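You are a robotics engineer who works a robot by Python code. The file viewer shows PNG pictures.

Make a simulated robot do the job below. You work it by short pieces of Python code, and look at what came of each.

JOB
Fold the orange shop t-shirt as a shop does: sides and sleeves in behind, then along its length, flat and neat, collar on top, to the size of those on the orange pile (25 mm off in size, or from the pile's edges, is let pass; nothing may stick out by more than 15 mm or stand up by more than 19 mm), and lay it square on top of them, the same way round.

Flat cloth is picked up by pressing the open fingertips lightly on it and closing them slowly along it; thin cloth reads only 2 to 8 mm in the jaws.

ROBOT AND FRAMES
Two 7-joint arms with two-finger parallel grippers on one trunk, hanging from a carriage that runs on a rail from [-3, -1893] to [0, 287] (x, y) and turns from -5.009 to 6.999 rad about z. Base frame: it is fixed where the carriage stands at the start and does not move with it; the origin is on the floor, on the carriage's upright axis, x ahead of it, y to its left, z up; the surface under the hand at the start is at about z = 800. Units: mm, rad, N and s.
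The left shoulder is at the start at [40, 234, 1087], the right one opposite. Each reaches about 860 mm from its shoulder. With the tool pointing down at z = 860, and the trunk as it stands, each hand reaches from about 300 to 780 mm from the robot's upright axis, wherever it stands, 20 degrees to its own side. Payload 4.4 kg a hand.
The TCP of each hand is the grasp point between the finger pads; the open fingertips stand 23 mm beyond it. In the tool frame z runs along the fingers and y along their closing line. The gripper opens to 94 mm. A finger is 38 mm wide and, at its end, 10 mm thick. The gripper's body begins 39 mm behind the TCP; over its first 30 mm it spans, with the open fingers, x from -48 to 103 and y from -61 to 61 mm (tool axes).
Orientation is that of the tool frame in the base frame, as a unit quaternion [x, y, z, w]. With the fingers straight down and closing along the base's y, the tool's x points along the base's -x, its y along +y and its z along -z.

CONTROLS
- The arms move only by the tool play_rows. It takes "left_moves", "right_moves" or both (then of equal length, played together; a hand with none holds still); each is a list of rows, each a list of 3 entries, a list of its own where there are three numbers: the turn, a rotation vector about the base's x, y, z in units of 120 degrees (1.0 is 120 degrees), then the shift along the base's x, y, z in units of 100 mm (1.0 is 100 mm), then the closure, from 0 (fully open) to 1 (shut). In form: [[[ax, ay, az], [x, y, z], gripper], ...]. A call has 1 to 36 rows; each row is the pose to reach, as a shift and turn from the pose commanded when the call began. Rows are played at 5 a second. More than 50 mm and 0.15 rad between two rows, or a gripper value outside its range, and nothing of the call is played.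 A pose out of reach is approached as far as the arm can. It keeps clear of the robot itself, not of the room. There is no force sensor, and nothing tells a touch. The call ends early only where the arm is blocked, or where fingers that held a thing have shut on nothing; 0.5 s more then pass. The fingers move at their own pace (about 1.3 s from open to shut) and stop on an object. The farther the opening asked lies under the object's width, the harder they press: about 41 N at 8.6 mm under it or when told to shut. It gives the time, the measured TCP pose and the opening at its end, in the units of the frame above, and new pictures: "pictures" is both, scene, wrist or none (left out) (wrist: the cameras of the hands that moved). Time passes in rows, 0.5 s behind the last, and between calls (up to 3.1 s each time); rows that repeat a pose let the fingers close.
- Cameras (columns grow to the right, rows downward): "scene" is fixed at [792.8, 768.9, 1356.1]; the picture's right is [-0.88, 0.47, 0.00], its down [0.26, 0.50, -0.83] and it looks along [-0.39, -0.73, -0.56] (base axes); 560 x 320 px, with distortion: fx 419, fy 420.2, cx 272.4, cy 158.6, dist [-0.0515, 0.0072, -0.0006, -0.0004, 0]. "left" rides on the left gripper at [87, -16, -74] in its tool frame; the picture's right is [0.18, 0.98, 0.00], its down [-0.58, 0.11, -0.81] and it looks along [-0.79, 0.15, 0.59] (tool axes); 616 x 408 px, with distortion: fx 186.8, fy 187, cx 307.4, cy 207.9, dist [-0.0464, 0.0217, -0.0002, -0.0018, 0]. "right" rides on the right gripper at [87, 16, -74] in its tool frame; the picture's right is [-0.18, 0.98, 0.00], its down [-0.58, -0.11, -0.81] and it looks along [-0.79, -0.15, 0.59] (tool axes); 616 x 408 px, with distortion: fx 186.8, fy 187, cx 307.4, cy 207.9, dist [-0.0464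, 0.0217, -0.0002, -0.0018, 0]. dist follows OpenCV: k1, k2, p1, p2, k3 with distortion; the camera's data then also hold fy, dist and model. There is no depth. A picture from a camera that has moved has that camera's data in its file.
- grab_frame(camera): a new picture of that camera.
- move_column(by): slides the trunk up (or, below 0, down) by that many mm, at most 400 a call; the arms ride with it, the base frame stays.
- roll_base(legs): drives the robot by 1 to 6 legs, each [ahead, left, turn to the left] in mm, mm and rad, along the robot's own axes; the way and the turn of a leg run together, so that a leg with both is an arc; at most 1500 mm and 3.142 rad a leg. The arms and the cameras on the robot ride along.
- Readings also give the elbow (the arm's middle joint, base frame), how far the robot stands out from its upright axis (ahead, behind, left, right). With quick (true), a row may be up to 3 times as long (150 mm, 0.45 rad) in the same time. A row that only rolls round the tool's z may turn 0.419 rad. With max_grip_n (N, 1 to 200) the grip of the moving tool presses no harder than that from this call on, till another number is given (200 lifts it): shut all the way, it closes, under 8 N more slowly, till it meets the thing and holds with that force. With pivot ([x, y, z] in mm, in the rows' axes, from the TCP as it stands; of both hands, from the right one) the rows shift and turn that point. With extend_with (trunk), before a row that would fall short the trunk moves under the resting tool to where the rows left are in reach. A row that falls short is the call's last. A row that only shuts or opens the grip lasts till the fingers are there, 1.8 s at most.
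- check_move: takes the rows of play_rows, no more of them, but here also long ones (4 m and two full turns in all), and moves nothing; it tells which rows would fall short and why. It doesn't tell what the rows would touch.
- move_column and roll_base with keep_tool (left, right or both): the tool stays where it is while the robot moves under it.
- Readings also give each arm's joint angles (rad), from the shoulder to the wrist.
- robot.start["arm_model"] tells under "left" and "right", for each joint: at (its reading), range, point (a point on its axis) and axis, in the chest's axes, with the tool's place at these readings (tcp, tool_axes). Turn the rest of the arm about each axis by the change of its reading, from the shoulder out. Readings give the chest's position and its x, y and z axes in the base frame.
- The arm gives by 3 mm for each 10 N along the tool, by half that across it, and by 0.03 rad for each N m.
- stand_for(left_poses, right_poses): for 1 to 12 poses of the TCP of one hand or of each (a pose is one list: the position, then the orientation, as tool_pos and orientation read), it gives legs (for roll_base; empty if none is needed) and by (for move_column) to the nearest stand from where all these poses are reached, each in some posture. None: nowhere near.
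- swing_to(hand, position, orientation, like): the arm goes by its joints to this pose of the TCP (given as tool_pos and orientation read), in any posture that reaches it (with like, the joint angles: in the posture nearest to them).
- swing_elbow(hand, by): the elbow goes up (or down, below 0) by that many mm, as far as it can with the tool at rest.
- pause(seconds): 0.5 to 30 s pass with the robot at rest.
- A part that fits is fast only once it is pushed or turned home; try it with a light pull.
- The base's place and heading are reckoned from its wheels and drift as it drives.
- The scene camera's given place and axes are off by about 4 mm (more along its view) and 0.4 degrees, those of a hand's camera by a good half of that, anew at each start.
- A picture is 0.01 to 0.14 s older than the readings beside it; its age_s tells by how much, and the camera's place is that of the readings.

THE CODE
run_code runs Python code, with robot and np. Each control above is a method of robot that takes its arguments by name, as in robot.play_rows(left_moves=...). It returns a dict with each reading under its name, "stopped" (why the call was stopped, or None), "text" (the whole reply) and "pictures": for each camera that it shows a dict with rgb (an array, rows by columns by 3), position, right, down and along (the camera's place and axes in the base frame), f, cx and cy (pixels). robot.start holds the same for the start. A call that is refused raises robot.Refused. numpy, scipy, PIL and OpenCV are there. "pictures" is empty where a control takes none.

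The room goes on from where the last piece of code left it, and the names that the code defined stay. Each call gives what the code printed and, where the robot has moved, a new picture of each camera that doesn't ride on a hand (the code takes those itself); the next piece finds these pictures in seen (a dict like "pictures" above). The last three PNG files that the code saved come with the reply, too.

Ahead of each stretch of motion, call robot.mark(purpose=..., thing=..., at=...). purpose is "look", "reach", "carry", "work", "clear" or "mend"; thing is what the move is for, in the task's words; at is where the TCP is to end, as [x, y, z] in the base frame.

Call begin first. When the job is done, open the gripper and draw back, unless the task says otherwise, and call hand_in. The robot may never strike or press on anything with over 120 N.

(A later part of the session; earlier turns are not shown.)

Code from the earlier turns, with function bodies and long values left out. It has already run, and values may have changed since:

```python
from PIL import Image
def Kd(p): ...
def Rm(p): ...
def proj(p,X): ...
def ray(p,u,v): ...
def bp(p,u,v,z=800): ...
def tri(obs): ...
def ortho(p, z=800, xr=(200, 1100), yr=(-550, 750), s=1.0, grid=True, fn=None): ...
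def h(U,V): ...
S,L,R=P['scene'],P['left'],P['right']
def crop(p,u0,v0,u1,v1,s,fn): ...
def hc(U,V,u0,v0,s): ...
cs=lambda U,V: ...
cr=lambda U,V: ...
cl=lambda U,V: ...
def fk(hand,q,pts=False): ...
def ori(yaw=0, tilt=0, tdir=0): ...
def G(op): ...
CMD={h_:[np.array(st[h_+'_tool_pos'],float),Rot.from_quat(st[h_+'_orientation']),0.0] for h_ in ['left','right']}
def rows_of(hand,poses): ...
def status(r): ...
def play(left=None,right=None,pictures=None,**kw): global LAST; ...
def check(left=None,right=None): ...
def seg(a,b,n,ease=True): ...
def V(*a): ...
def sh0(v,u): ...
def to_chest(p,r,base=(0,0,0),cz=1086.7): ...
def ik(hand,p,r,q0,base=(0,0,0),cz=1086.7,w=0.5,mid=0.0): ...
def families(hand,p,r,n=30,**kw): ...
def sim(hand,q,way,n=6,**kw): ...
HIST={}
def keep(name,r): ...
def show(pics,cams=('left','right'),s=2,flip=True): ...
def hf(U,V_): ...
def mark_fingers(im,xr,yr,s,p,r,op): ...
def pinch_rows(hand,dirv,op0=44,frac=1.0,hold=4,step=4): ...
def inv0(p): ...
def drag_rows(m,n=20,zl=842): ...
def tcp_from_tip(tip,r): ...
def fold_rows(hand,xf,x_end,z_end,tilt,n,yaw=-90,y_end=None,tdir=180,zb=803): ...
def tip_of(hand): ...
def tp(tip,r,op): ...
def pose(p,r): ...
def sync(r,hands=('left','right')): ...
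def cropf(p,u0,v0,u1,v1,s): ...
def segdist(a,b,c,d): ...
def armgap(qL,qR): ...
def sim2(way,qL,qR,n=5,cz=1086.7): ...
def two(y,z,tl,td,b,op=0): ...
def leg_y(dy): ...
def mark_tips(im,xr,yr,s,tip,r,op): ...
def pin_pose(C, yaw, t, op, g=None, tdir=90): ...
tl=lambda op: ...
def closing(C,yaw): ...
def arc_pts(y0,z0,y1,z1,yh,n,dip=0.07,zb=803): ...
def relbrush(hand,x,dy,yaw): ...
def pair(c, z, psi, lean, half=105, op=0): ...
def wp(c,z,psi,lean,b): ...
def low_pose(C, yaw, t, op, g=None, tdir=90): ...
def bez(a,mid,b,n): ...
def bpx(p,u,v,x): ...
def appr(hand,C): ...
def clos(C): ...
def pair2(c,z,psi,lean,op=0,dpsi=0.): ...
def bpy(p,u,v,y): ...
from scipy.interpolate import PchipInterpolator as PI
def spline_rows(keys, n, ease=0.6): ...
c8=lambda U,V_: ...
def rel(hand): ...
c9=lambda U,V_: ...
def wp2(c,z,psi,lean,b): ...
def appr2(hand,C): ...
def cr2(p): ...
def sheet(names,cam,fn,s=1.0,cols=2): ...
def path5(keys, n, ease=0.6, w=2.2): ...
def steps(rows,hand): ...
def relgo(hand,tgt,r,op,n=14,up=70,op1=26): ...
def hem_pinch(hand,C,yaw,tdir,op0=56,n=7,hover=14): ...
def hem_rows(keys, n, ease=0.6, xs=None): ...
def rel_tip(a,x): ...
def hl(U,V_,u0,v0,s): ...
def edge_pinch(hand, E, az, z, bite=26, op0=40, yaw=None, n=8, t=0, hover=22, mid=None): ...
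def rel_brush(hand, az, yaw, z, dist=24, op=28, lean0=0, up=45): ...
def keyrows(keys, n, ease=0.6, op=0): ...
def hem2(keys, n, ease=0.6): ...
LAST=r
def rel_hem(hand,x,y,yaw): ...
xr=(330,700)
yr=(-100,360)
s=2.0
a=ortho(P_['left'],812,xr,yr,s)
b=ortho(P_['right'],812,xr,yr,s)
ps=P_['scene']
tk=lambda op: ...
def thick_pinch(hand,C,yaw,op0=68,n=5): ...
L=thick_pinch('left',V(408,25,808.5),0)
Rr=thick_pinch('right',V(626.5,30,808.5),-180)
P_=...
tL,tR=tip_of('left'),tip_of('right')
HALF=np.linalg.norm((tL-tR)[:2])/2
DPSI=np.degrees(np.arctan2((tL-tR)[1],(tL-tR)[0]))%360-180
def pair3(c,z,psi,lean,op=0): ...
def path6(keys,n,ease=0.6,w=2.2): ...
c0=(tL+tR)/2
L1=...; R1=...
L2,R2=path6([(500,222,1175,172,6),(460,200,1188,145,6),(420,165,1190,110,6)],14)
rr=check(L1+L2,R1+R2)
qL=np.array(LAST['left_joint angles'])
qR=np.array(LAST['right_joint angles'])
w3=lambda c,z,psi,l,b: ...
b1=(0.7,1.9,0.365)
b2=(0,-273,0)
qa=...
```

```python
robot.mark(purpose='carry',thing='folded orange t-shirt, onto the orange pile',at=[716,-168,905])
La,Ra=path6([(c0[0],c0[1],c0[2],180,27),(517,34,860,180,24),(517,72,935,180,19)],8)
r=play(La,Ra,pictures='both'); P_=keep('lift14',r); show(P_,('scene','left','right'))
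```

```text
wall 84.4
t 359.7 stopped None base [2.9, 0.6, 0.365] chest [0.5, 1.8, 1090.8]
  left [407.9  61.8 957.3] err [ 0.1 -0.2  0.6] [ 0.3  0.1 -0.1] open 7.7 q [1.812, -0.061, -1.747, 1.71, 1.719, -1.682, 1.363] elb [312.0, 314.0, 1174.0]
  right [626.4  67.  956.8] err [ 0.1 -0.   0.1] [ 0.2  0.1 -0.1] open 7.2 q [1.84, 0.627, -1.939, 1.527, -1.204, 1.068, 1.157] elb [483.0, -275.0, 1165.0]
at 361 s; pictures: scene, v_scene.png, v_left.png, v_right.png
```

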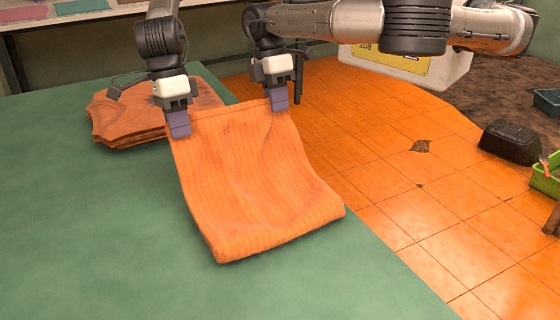

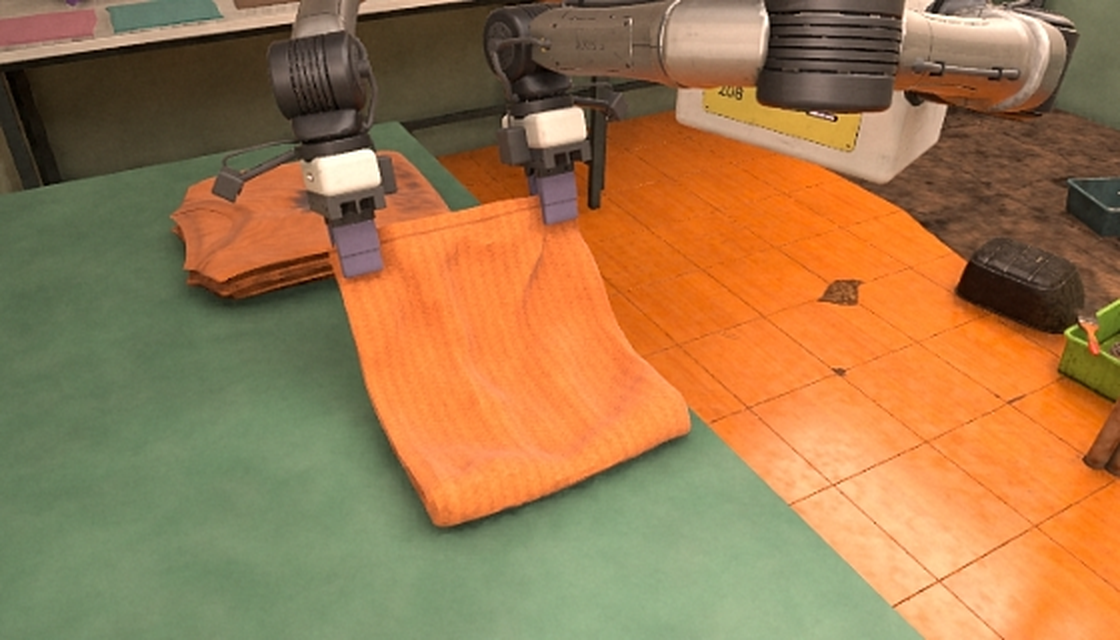

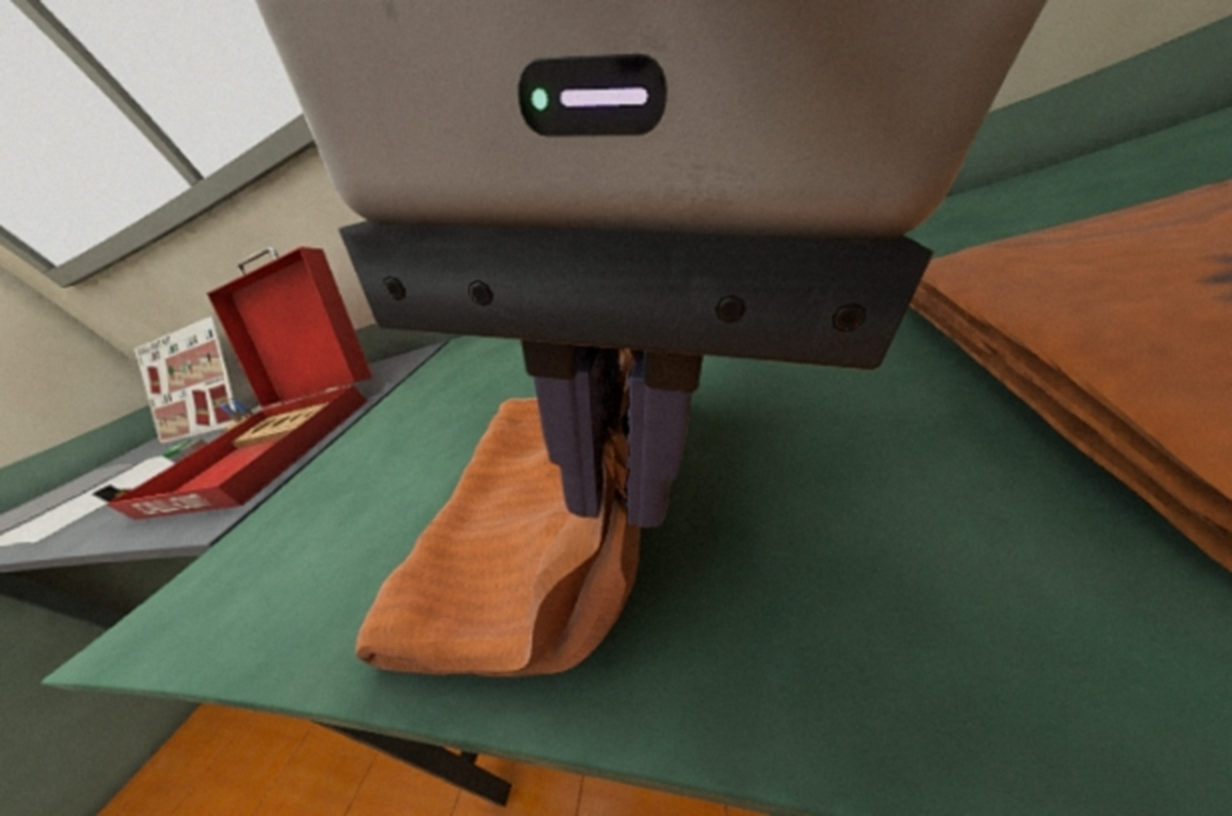

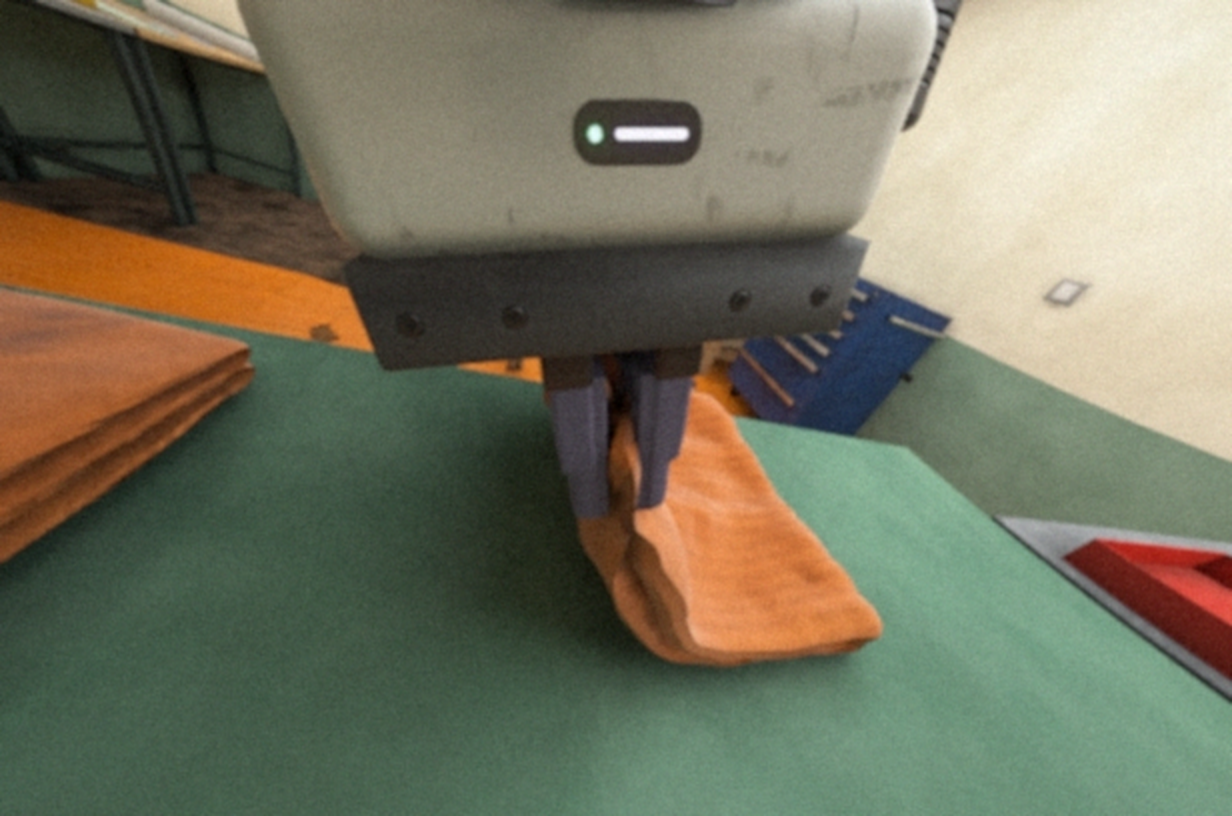

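```python
Lb,Rb=path6([(517,72,935,180,19),(516,150,1035,180,12),(512,205,1120,180,8),(500,215,1172,172,6),(462,198,1190,145,6),(422,166,1192,110,6)],28,ease=0.7)
print(steps(Lb,'left'),steps(Rb,'right')); rr=check(Lb,Rb)
if 'every row' in rr['text']:
    r=play(Lb,Rb,pictures='both'); P_=keep('turn14',r); show(P_,('scene','left','right'))
```

```text
(np.float64(25.0), 0.138) (np.float64(26.3), 0.138)
every row is in reach
wall 229.8
t 369.2 stopped None base [2.9, 0.6, 0.365] chest [0.6, 1.8, 1090.4]
  left [ 379.8  267.4 1215.2] err [-0.2  0.4  0.3] [ 0.1  0.1 -0.1] open 7.2 q [2.135, 0.548, -1.482, 1.74, 2.026, -1.815, -0.321] elb [157.9, 493.0, 1272.0]
  right [ 460.1   63.8 1214.8] err [ 0.6  0.4 -0.1] [-0.1 -0.2  0.3] open 7.0 q [2.522, 0.466, -2.019, 1.728, -0.845, 1.485, 2.635] elb [371.0, -260.0, 1365.0]
at 370 s; pictures: scene, v_scene.png, v_left.png, v_right.png
```

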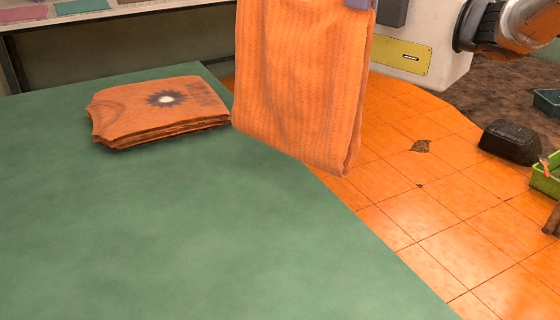

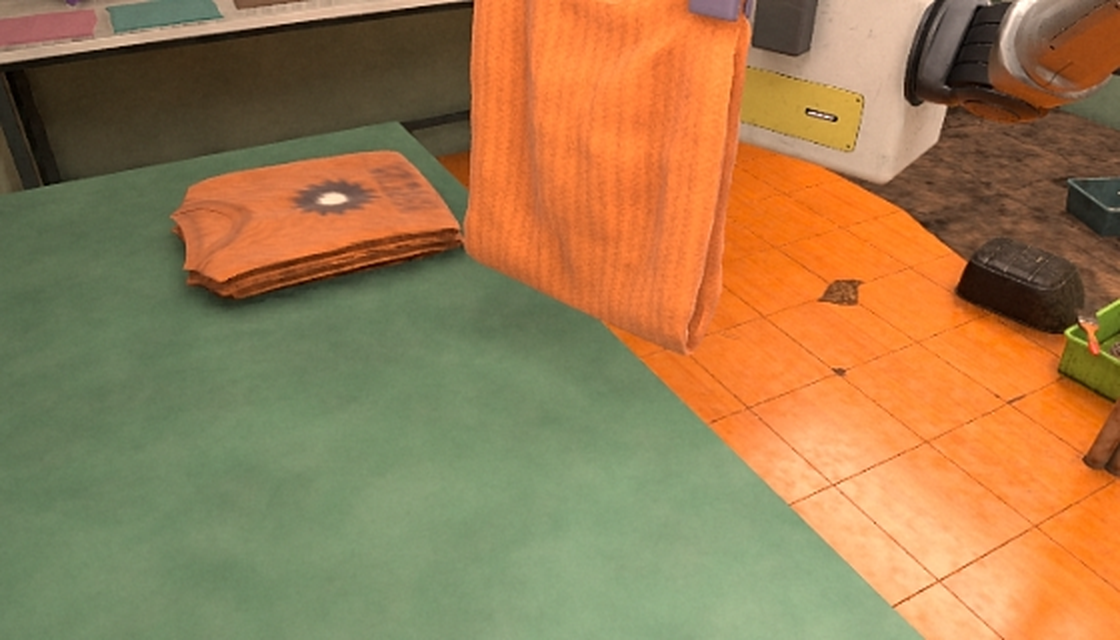

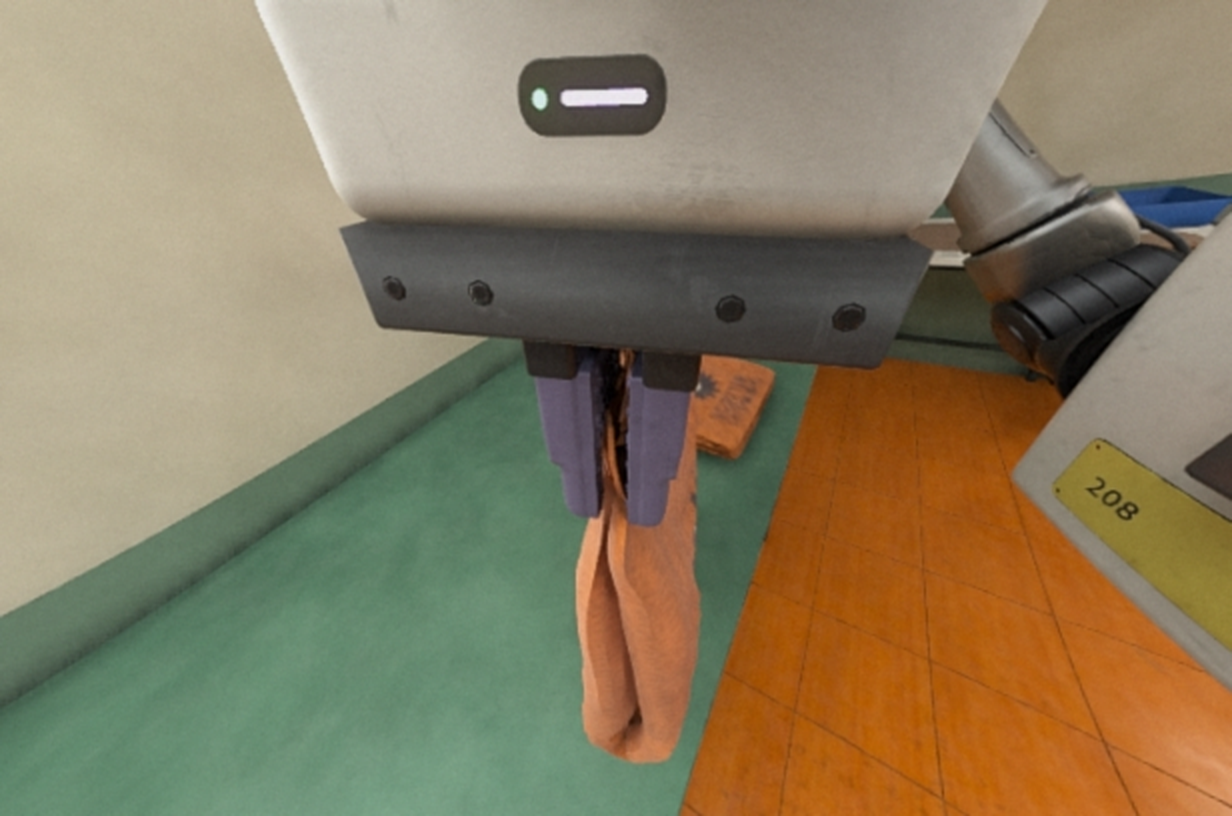

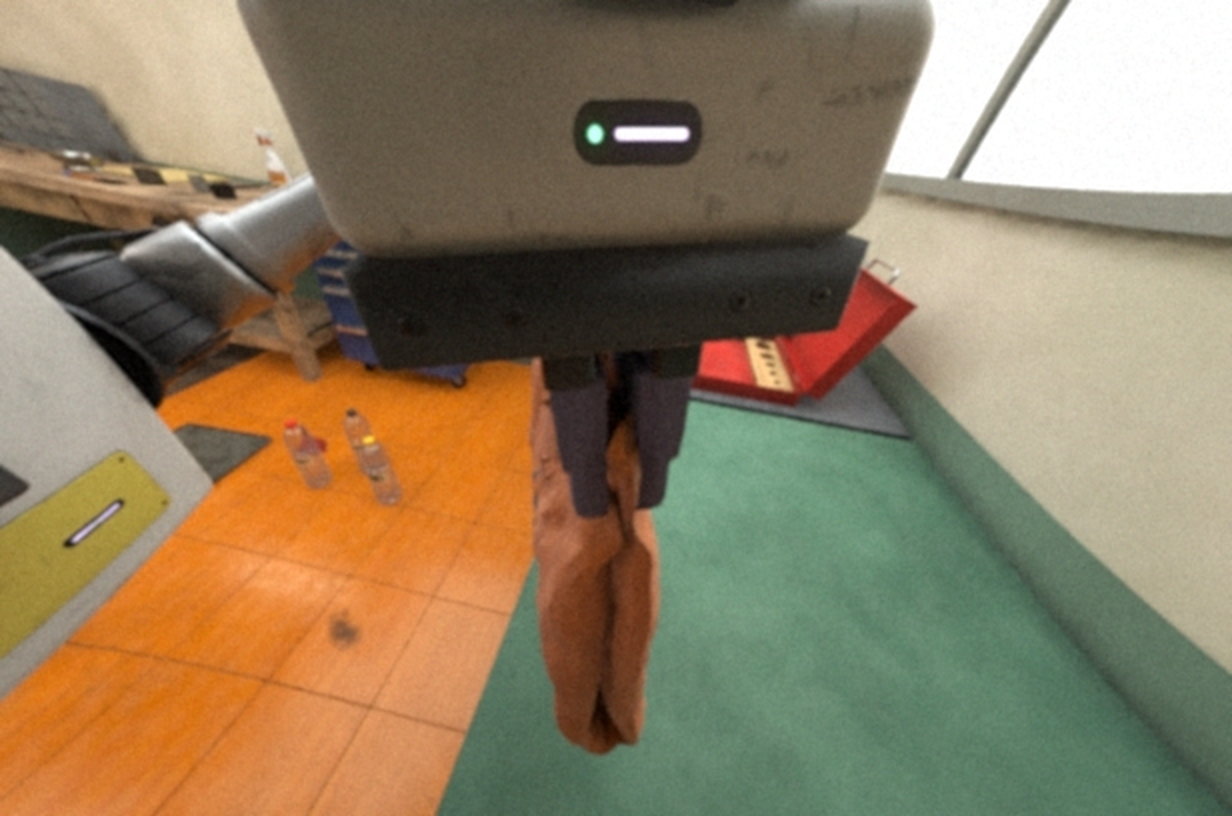

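```python
p=P_['scene']; print(bpy(p,*h(688,352),292).round(0), bpy(p,*h(468,252),42).round(0))
r=robot.roll_base(legs=[[0,0,-0.365],[0,-275,0]]); LAST=r; sync(r); status(r)
print(tip_of('left'),tip_of('right'))
pics={c:robot.grab_frame(camera=c)['pictures'][c] for c in ('scene','left','right')}; HIST['over14']=P_=pics; show(pics,('left','right'))
xr=(350,850);yr=(-480,-60);s=2
Image.fromarray(np.hstack([ortho(P_['left'],850,xr,yr,s),ortho(P_['right'],850,xr,yr,s)])).save('a.png')
```

```text
[397. 292. 908.] [503.  42. 913.]
t 373.2 stopped None base [0.2, -275.6, -0.003] chest [-0.1, -271.8, 1090.4]
  left [ 448.8 -161.3 1215. ] err [0. 0. 0.] [0. 0. 0.] open 7.2 q [2.135, 0.55, -1.482, 1.744, 2.028, -1.815, -0.319] elb [324.0, 130.0, 1272.0]
  right [ 449.7 -380.3 1215. ] err [0. 0. 0.] [0. 0. 0.] open 6.7 q [2.524, 0.466, -2.019, 1.731, -0.845, 1.484, 2.642] elb [250.0, -651.0, 1366.0]
[ 451.17191059 -161.29438612 1192.12263108] [ 452.16771145 -380.39293022 1192.13295463]
at 374 s; pictures: scene, v_left.png, v_right.png, a.png
```

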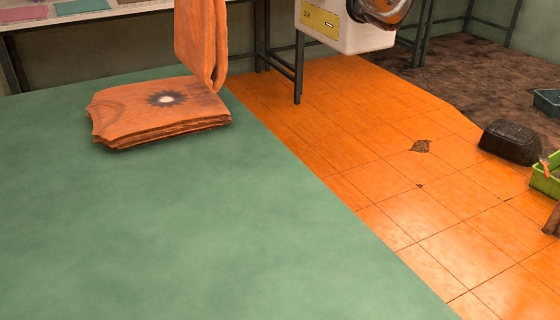

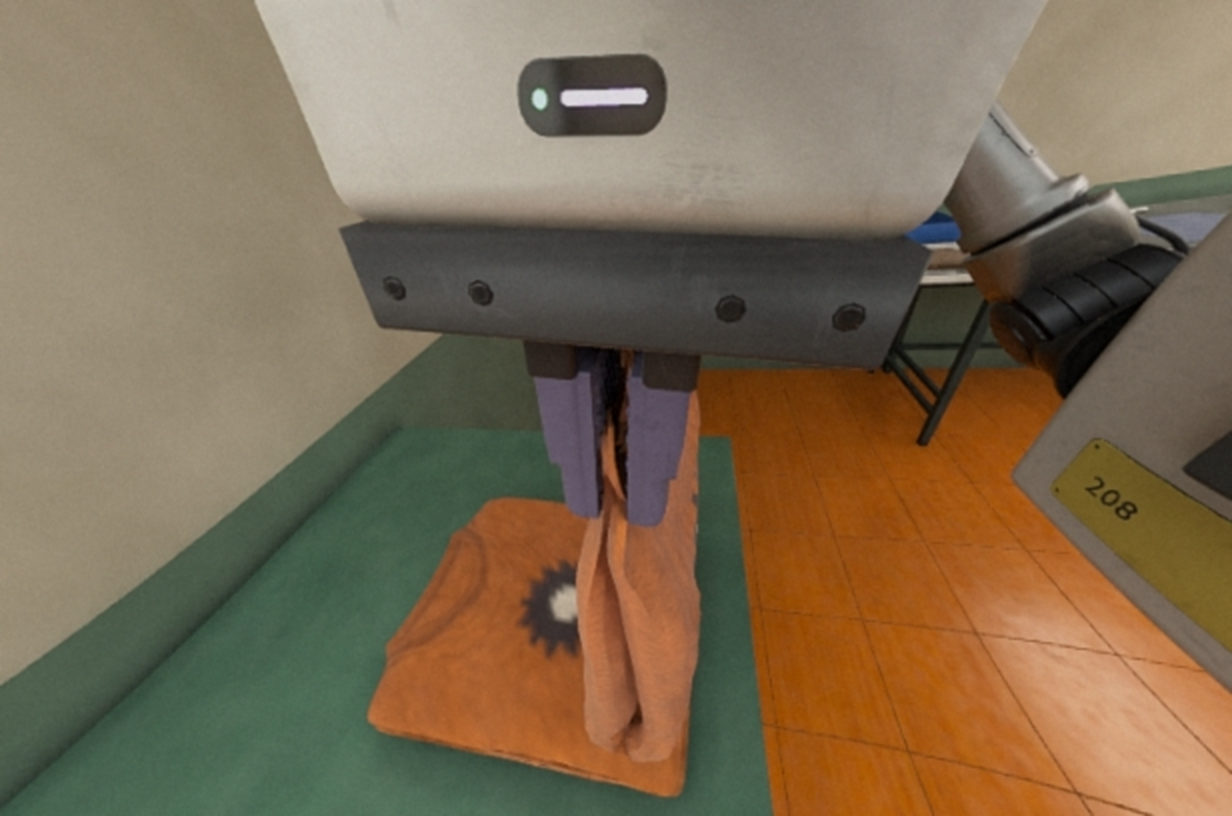

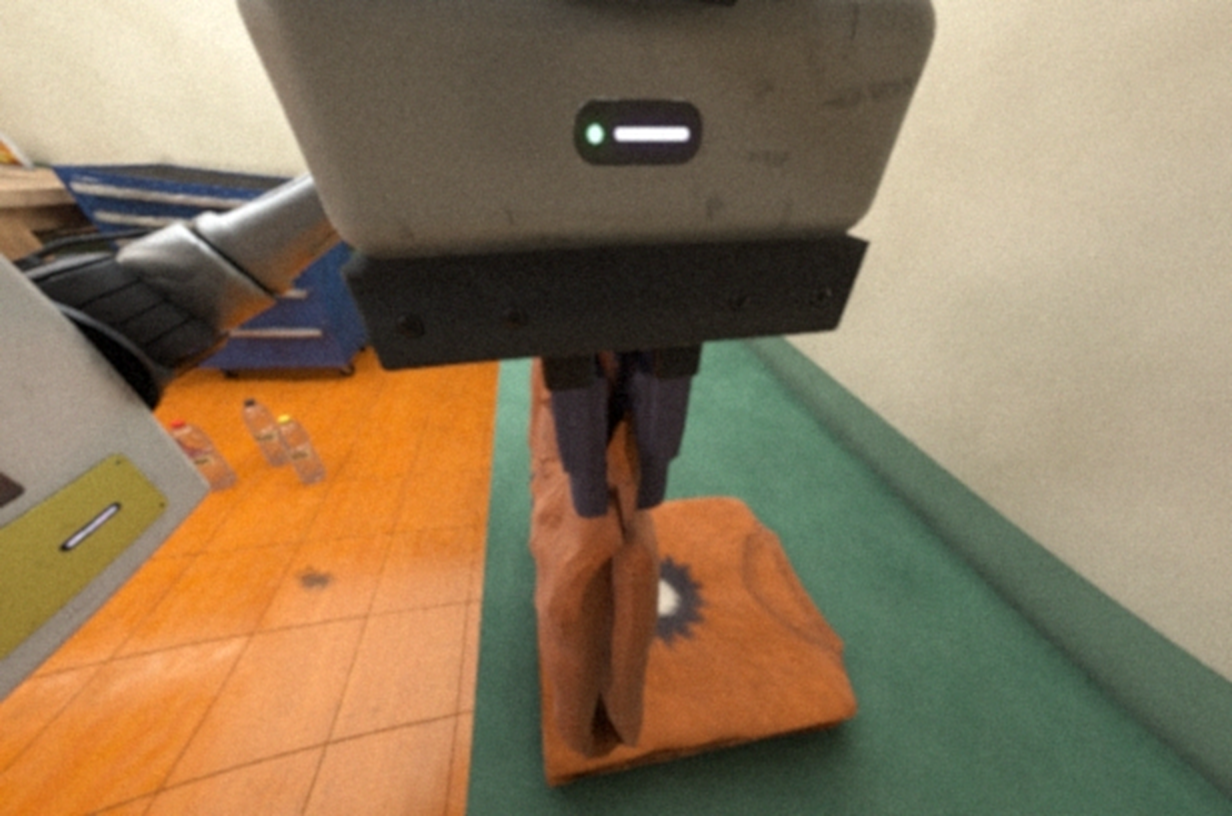

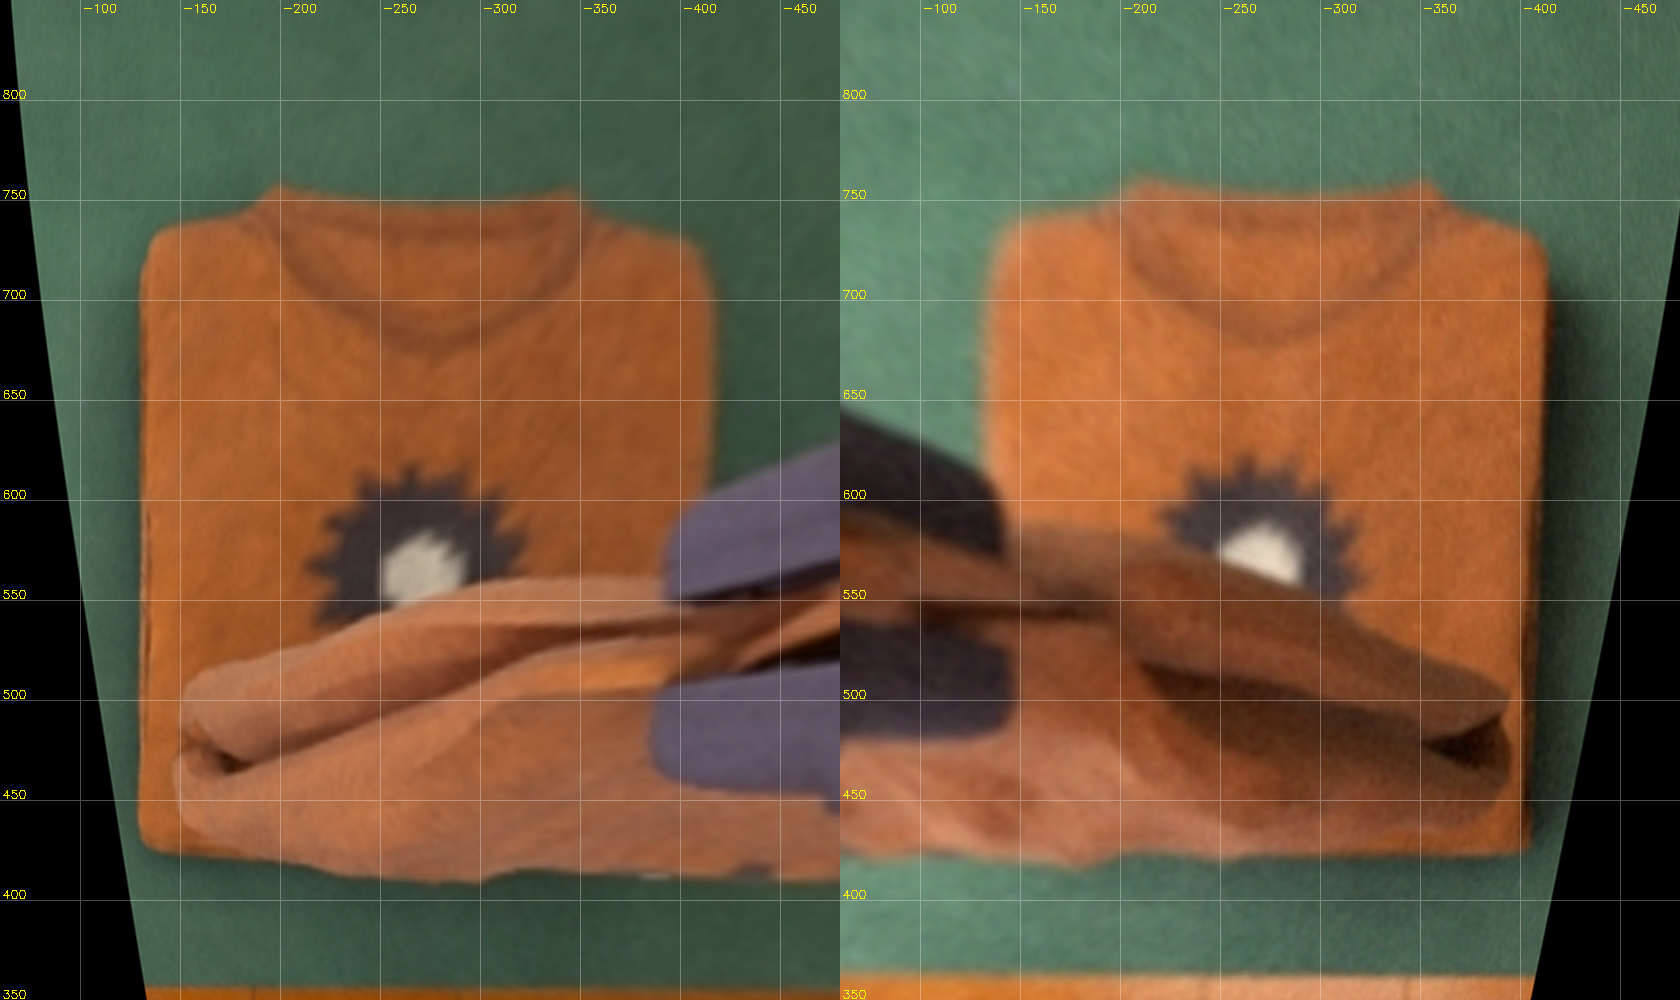

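```python
pl,pr,ps=P_['left'],P_['right'],P_['scene']
Image.fromarray(np.hstack([cropf(pl,175,235,365,405,5),cropf(pr,255,235,445,405,5)])).save('a.png')
crop(ps,75,60,245,160,9,'b.png')
crop(S['scene'] if 'scene' in S else S,75,60,245,160,9,'c.png')
```

```text
at 374 s; pictures: a.png, b.png, c.png
```

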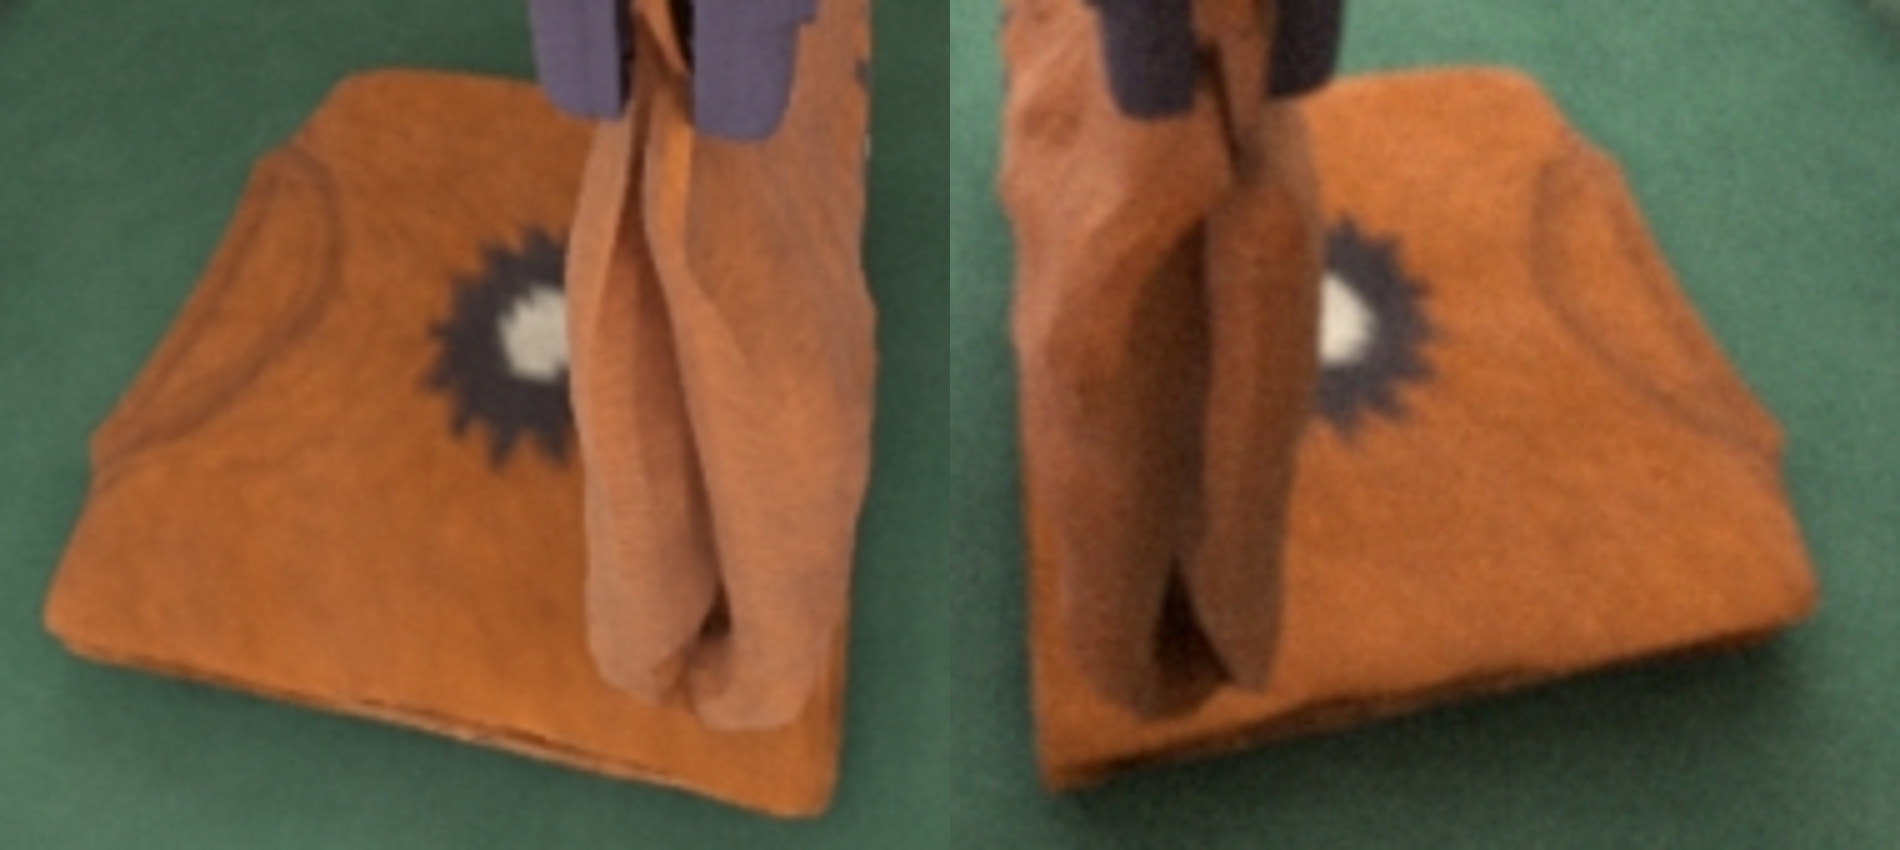

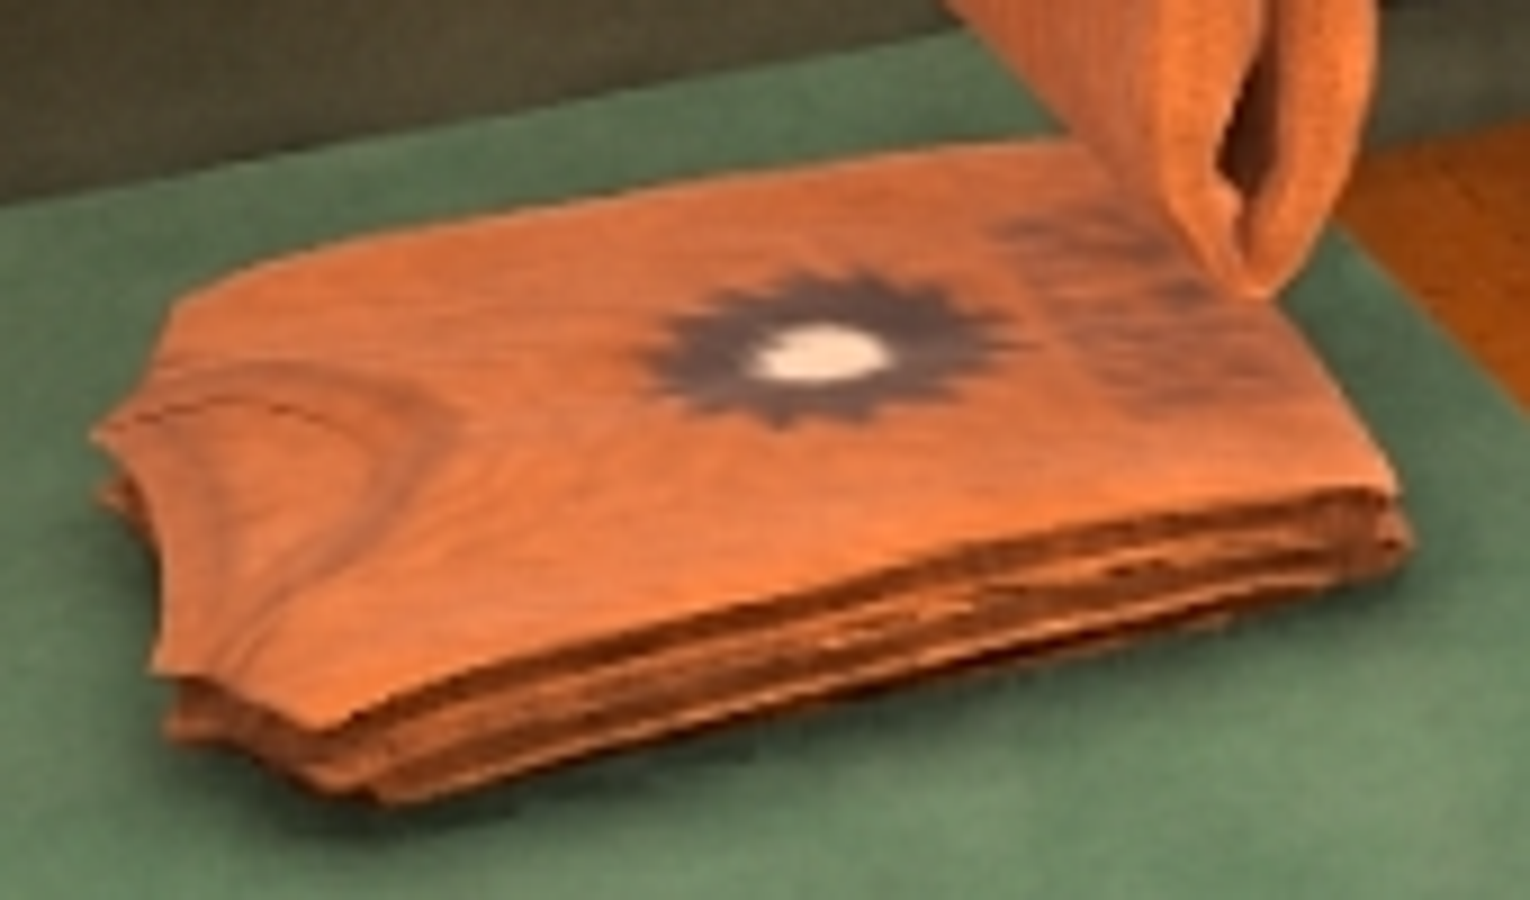

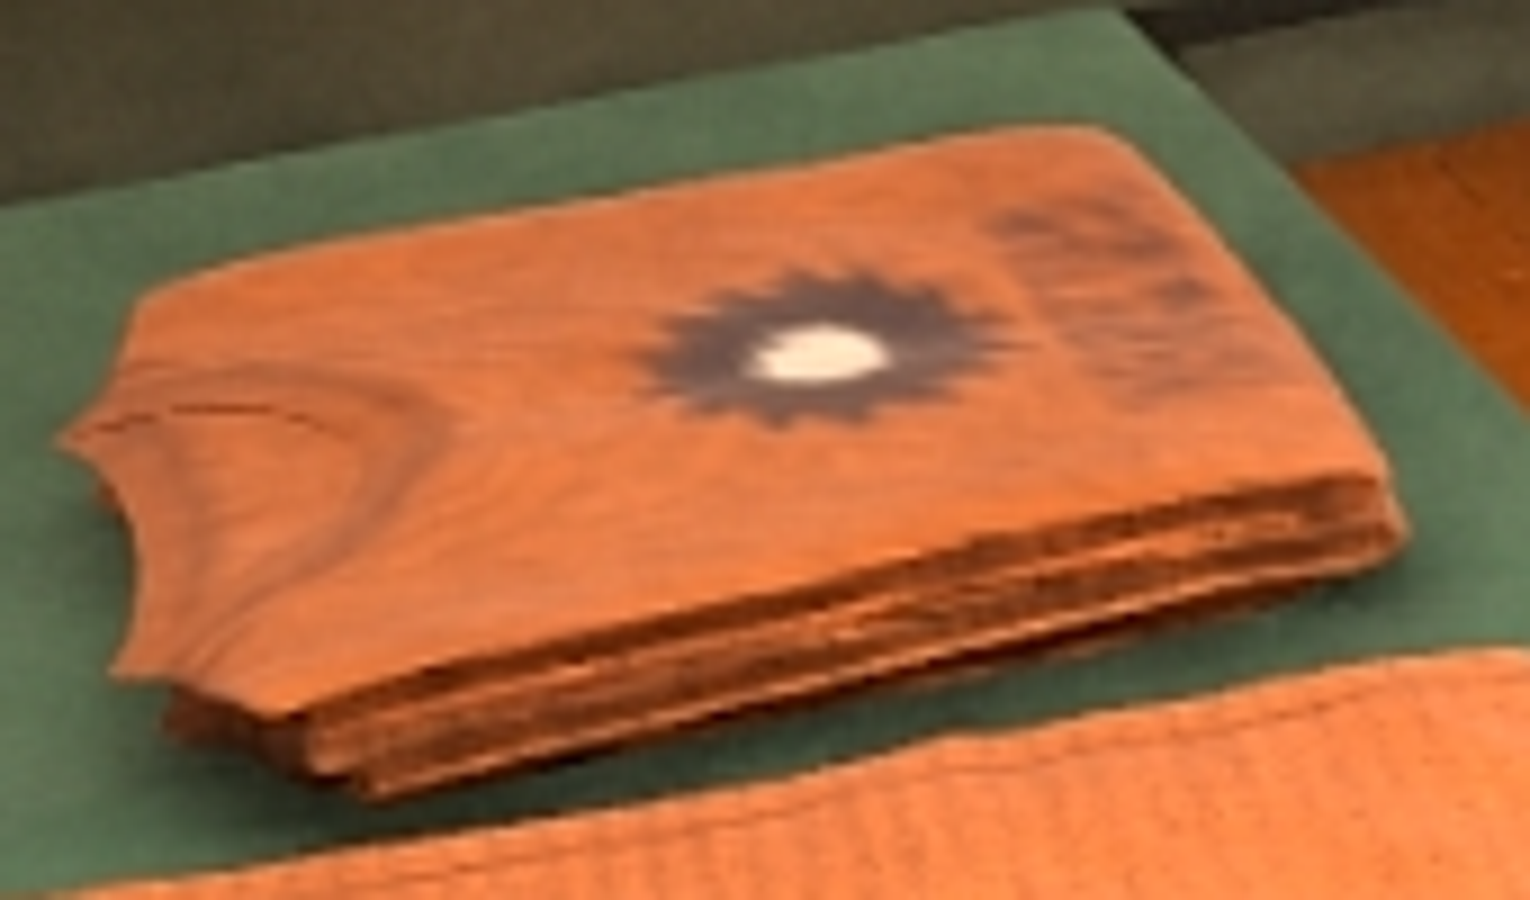

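```python
Lp=lambda U,V_:(pl,*hl(U,V_,175,235,5)); Rp=lambda U,V_:(pr,*hl(U-950,V_,255,235,5)); Sp=lambda U,V_:(ps,*hc(U,V_,75,60,9))
obs={'peakL':[Lp(91,440),Rp(1617,160),Sp(152,668)],'peakR':[Lp(254,163),Rp(1784,432),Sp(90,434)],
'shL':[Lp(44,622),Rp(1528,72),Sp(322,730)],'shR':[Lp(345,74),Rp(1815,600),Sp(175,302)],'noseL':[Lp(826,812),Sp(1398,492)],
'gear':[Lp(535,335),Sp(820,355)],'packet noseL':[Lp(690,712),Sp(1258,298)],'packet noseR':[Rp(1190,715),Sp(950,0)]}
for k,o in obs.items():
    X,e=tri(o); print(k,X.round(1),e)
    if len(o)==3: print('    L/R',tri(o[:2])[0].round(1))
print(bp(pr,*hl(1048-950,790,255,235,5),845), bpy(pr,*hl(1190-950,715,255,235,5),-402))
for k,(U,V_) in {'orig peakL':(110,675),'orig peakR':(55,440),'orig shL':(275,718),'bottom peakL':(165,735),'bottom shL':(375,803),'bot nose':(1410,540)}.items():
    print(k,[bp(ps,*hc(U,V_,75,60,9),z).round(0).tolist() for z in ((836,842) if 'orig' in k else (812,822))])
```

```text
peakL [ 772.7 -203.2  836.7] [array([1.7, 1.3]), array([-0.4, -0.2]), array([2.4, 1.1])]
    L/R [ 770.5 -202.2  835. ]
peakR [ 769.8 -352.1  838.7] [array([1.4, 0.9]), array([-0.6, -0.3]), array([2.1, 1.1])]
    L/R [ 767.3 -351.1  837.3]
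shL [ 740.7 -139.2  844.1] [array([1.6, 1.5]), array([ 0.7, -0.2]), array([0.9, 0.6])]
    L/R [ 741.3 -138.2  841.5]
shR [ 733.3 -411.1  849.3] [array([0.9, 0.4]), array([-2.3, -0.5]), array([2.4, 1. ])]
    L/R [ 729.  -409.6  849.7]
noseL [ 433.9 -135.8  839.8] [array([3.8, 3.3]), array([2.7, 0. ])]
gear [ 567.8 -269.1  855. ] [array([1.4, 1.3]), array([1.6, 0.6])]
packet noseL [ 472.5 -140.8  907. ] [array([2.5, 2.2]), array([1.8, 0.2])]
packet noseR [ 475.7 -406.3  905.3] [array([-4.3, -0.5]), array([2.3, 0. ])]
[ 426.36139672 -403.7744186   845.        ] [ 471.20647097 -402.          889.50558119]
orig peakL [[788.0, -214.0, 836.0], [788.0, -203.0, 842.0]]
orig peakR [[784.0, -368.0, 836.0], [784.0, -355.0, 842.0]]
orig shL [[751.0, -170.0, 836.0], [752.0, -159.0, 842.0]]
bottom peakL [[778.0, -218.0, 812.0], [779.0, -200.0, 822.0]]
bottom shL [[733.0, -155.0, 812.0], [734.0, -138.0, 822.0]]
bot nose [[430.0, -158.0, 812.0], [436.0, -141.0, 822.0]]
at 374 s; pictures: none, as the robot has not moved
```

```python
cN=(tip_of('left')+tip_of('right'))/2; d=tip_of('left')-tip_of('right'); psiN=np.degrees(np.arctan2(d[1],d[0]))-DPSI; print(cN,psiN)
PSI=87.5
La,Ra=path6([(cN[0],cN[1],cN[2],psiN,6),(434,-268.5,1168,PSI,-8),(437,-268.3,1143,PSI,-14),(468,-269,1113,PSI,-18),(512,-270,1075,PSI,-18),(548,-271,1040,PSI,-17)],18)
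print(steps(La,'left'),steps(Ra,'right')); rr=check(La,Ra)
if 'every row' in rr['text']:
    r=play(La,Ra,pictures='both'); P_=keep('lay14a',r); show(P_,('left','right')); crop(P_['scene'],75,0,275,160,7,'b.png')
```

```text
[ 451.66981102 -270.84365817 1192.12779285] 88.94951954071128
(np.float64(16.5), 0.074) (np.float64(16.5), 0.074)
every row is in reach
wall 206.4
t 378.1 stopped None base [0.2, -276.1, -0.003] chest [-0.3, -272.2, 1091.1]
  left [ 557.3 -162.1 1061.6] err [ 0.3 -0.1 -0.4] [-0.   0.1  0. ] open 7.0 q [1.885, 0.394, -1.735, 1.323, 2.094, -1.792, -0.667] elb [383.0, 75.0, 1197.0]
  right [ 552.2 -380.3 1061.7] err [-0.3  0.2 -0.3] [0.1 0.3 0.2] open 6.7 q [2.098, 0.319, -2.105, 1.337, -0.768, 1.583, 2.41] elb [361.0, -601.0, 1260.0]
at 378 s; pictures: scene, v_left.png, v_right.png, b.png
```

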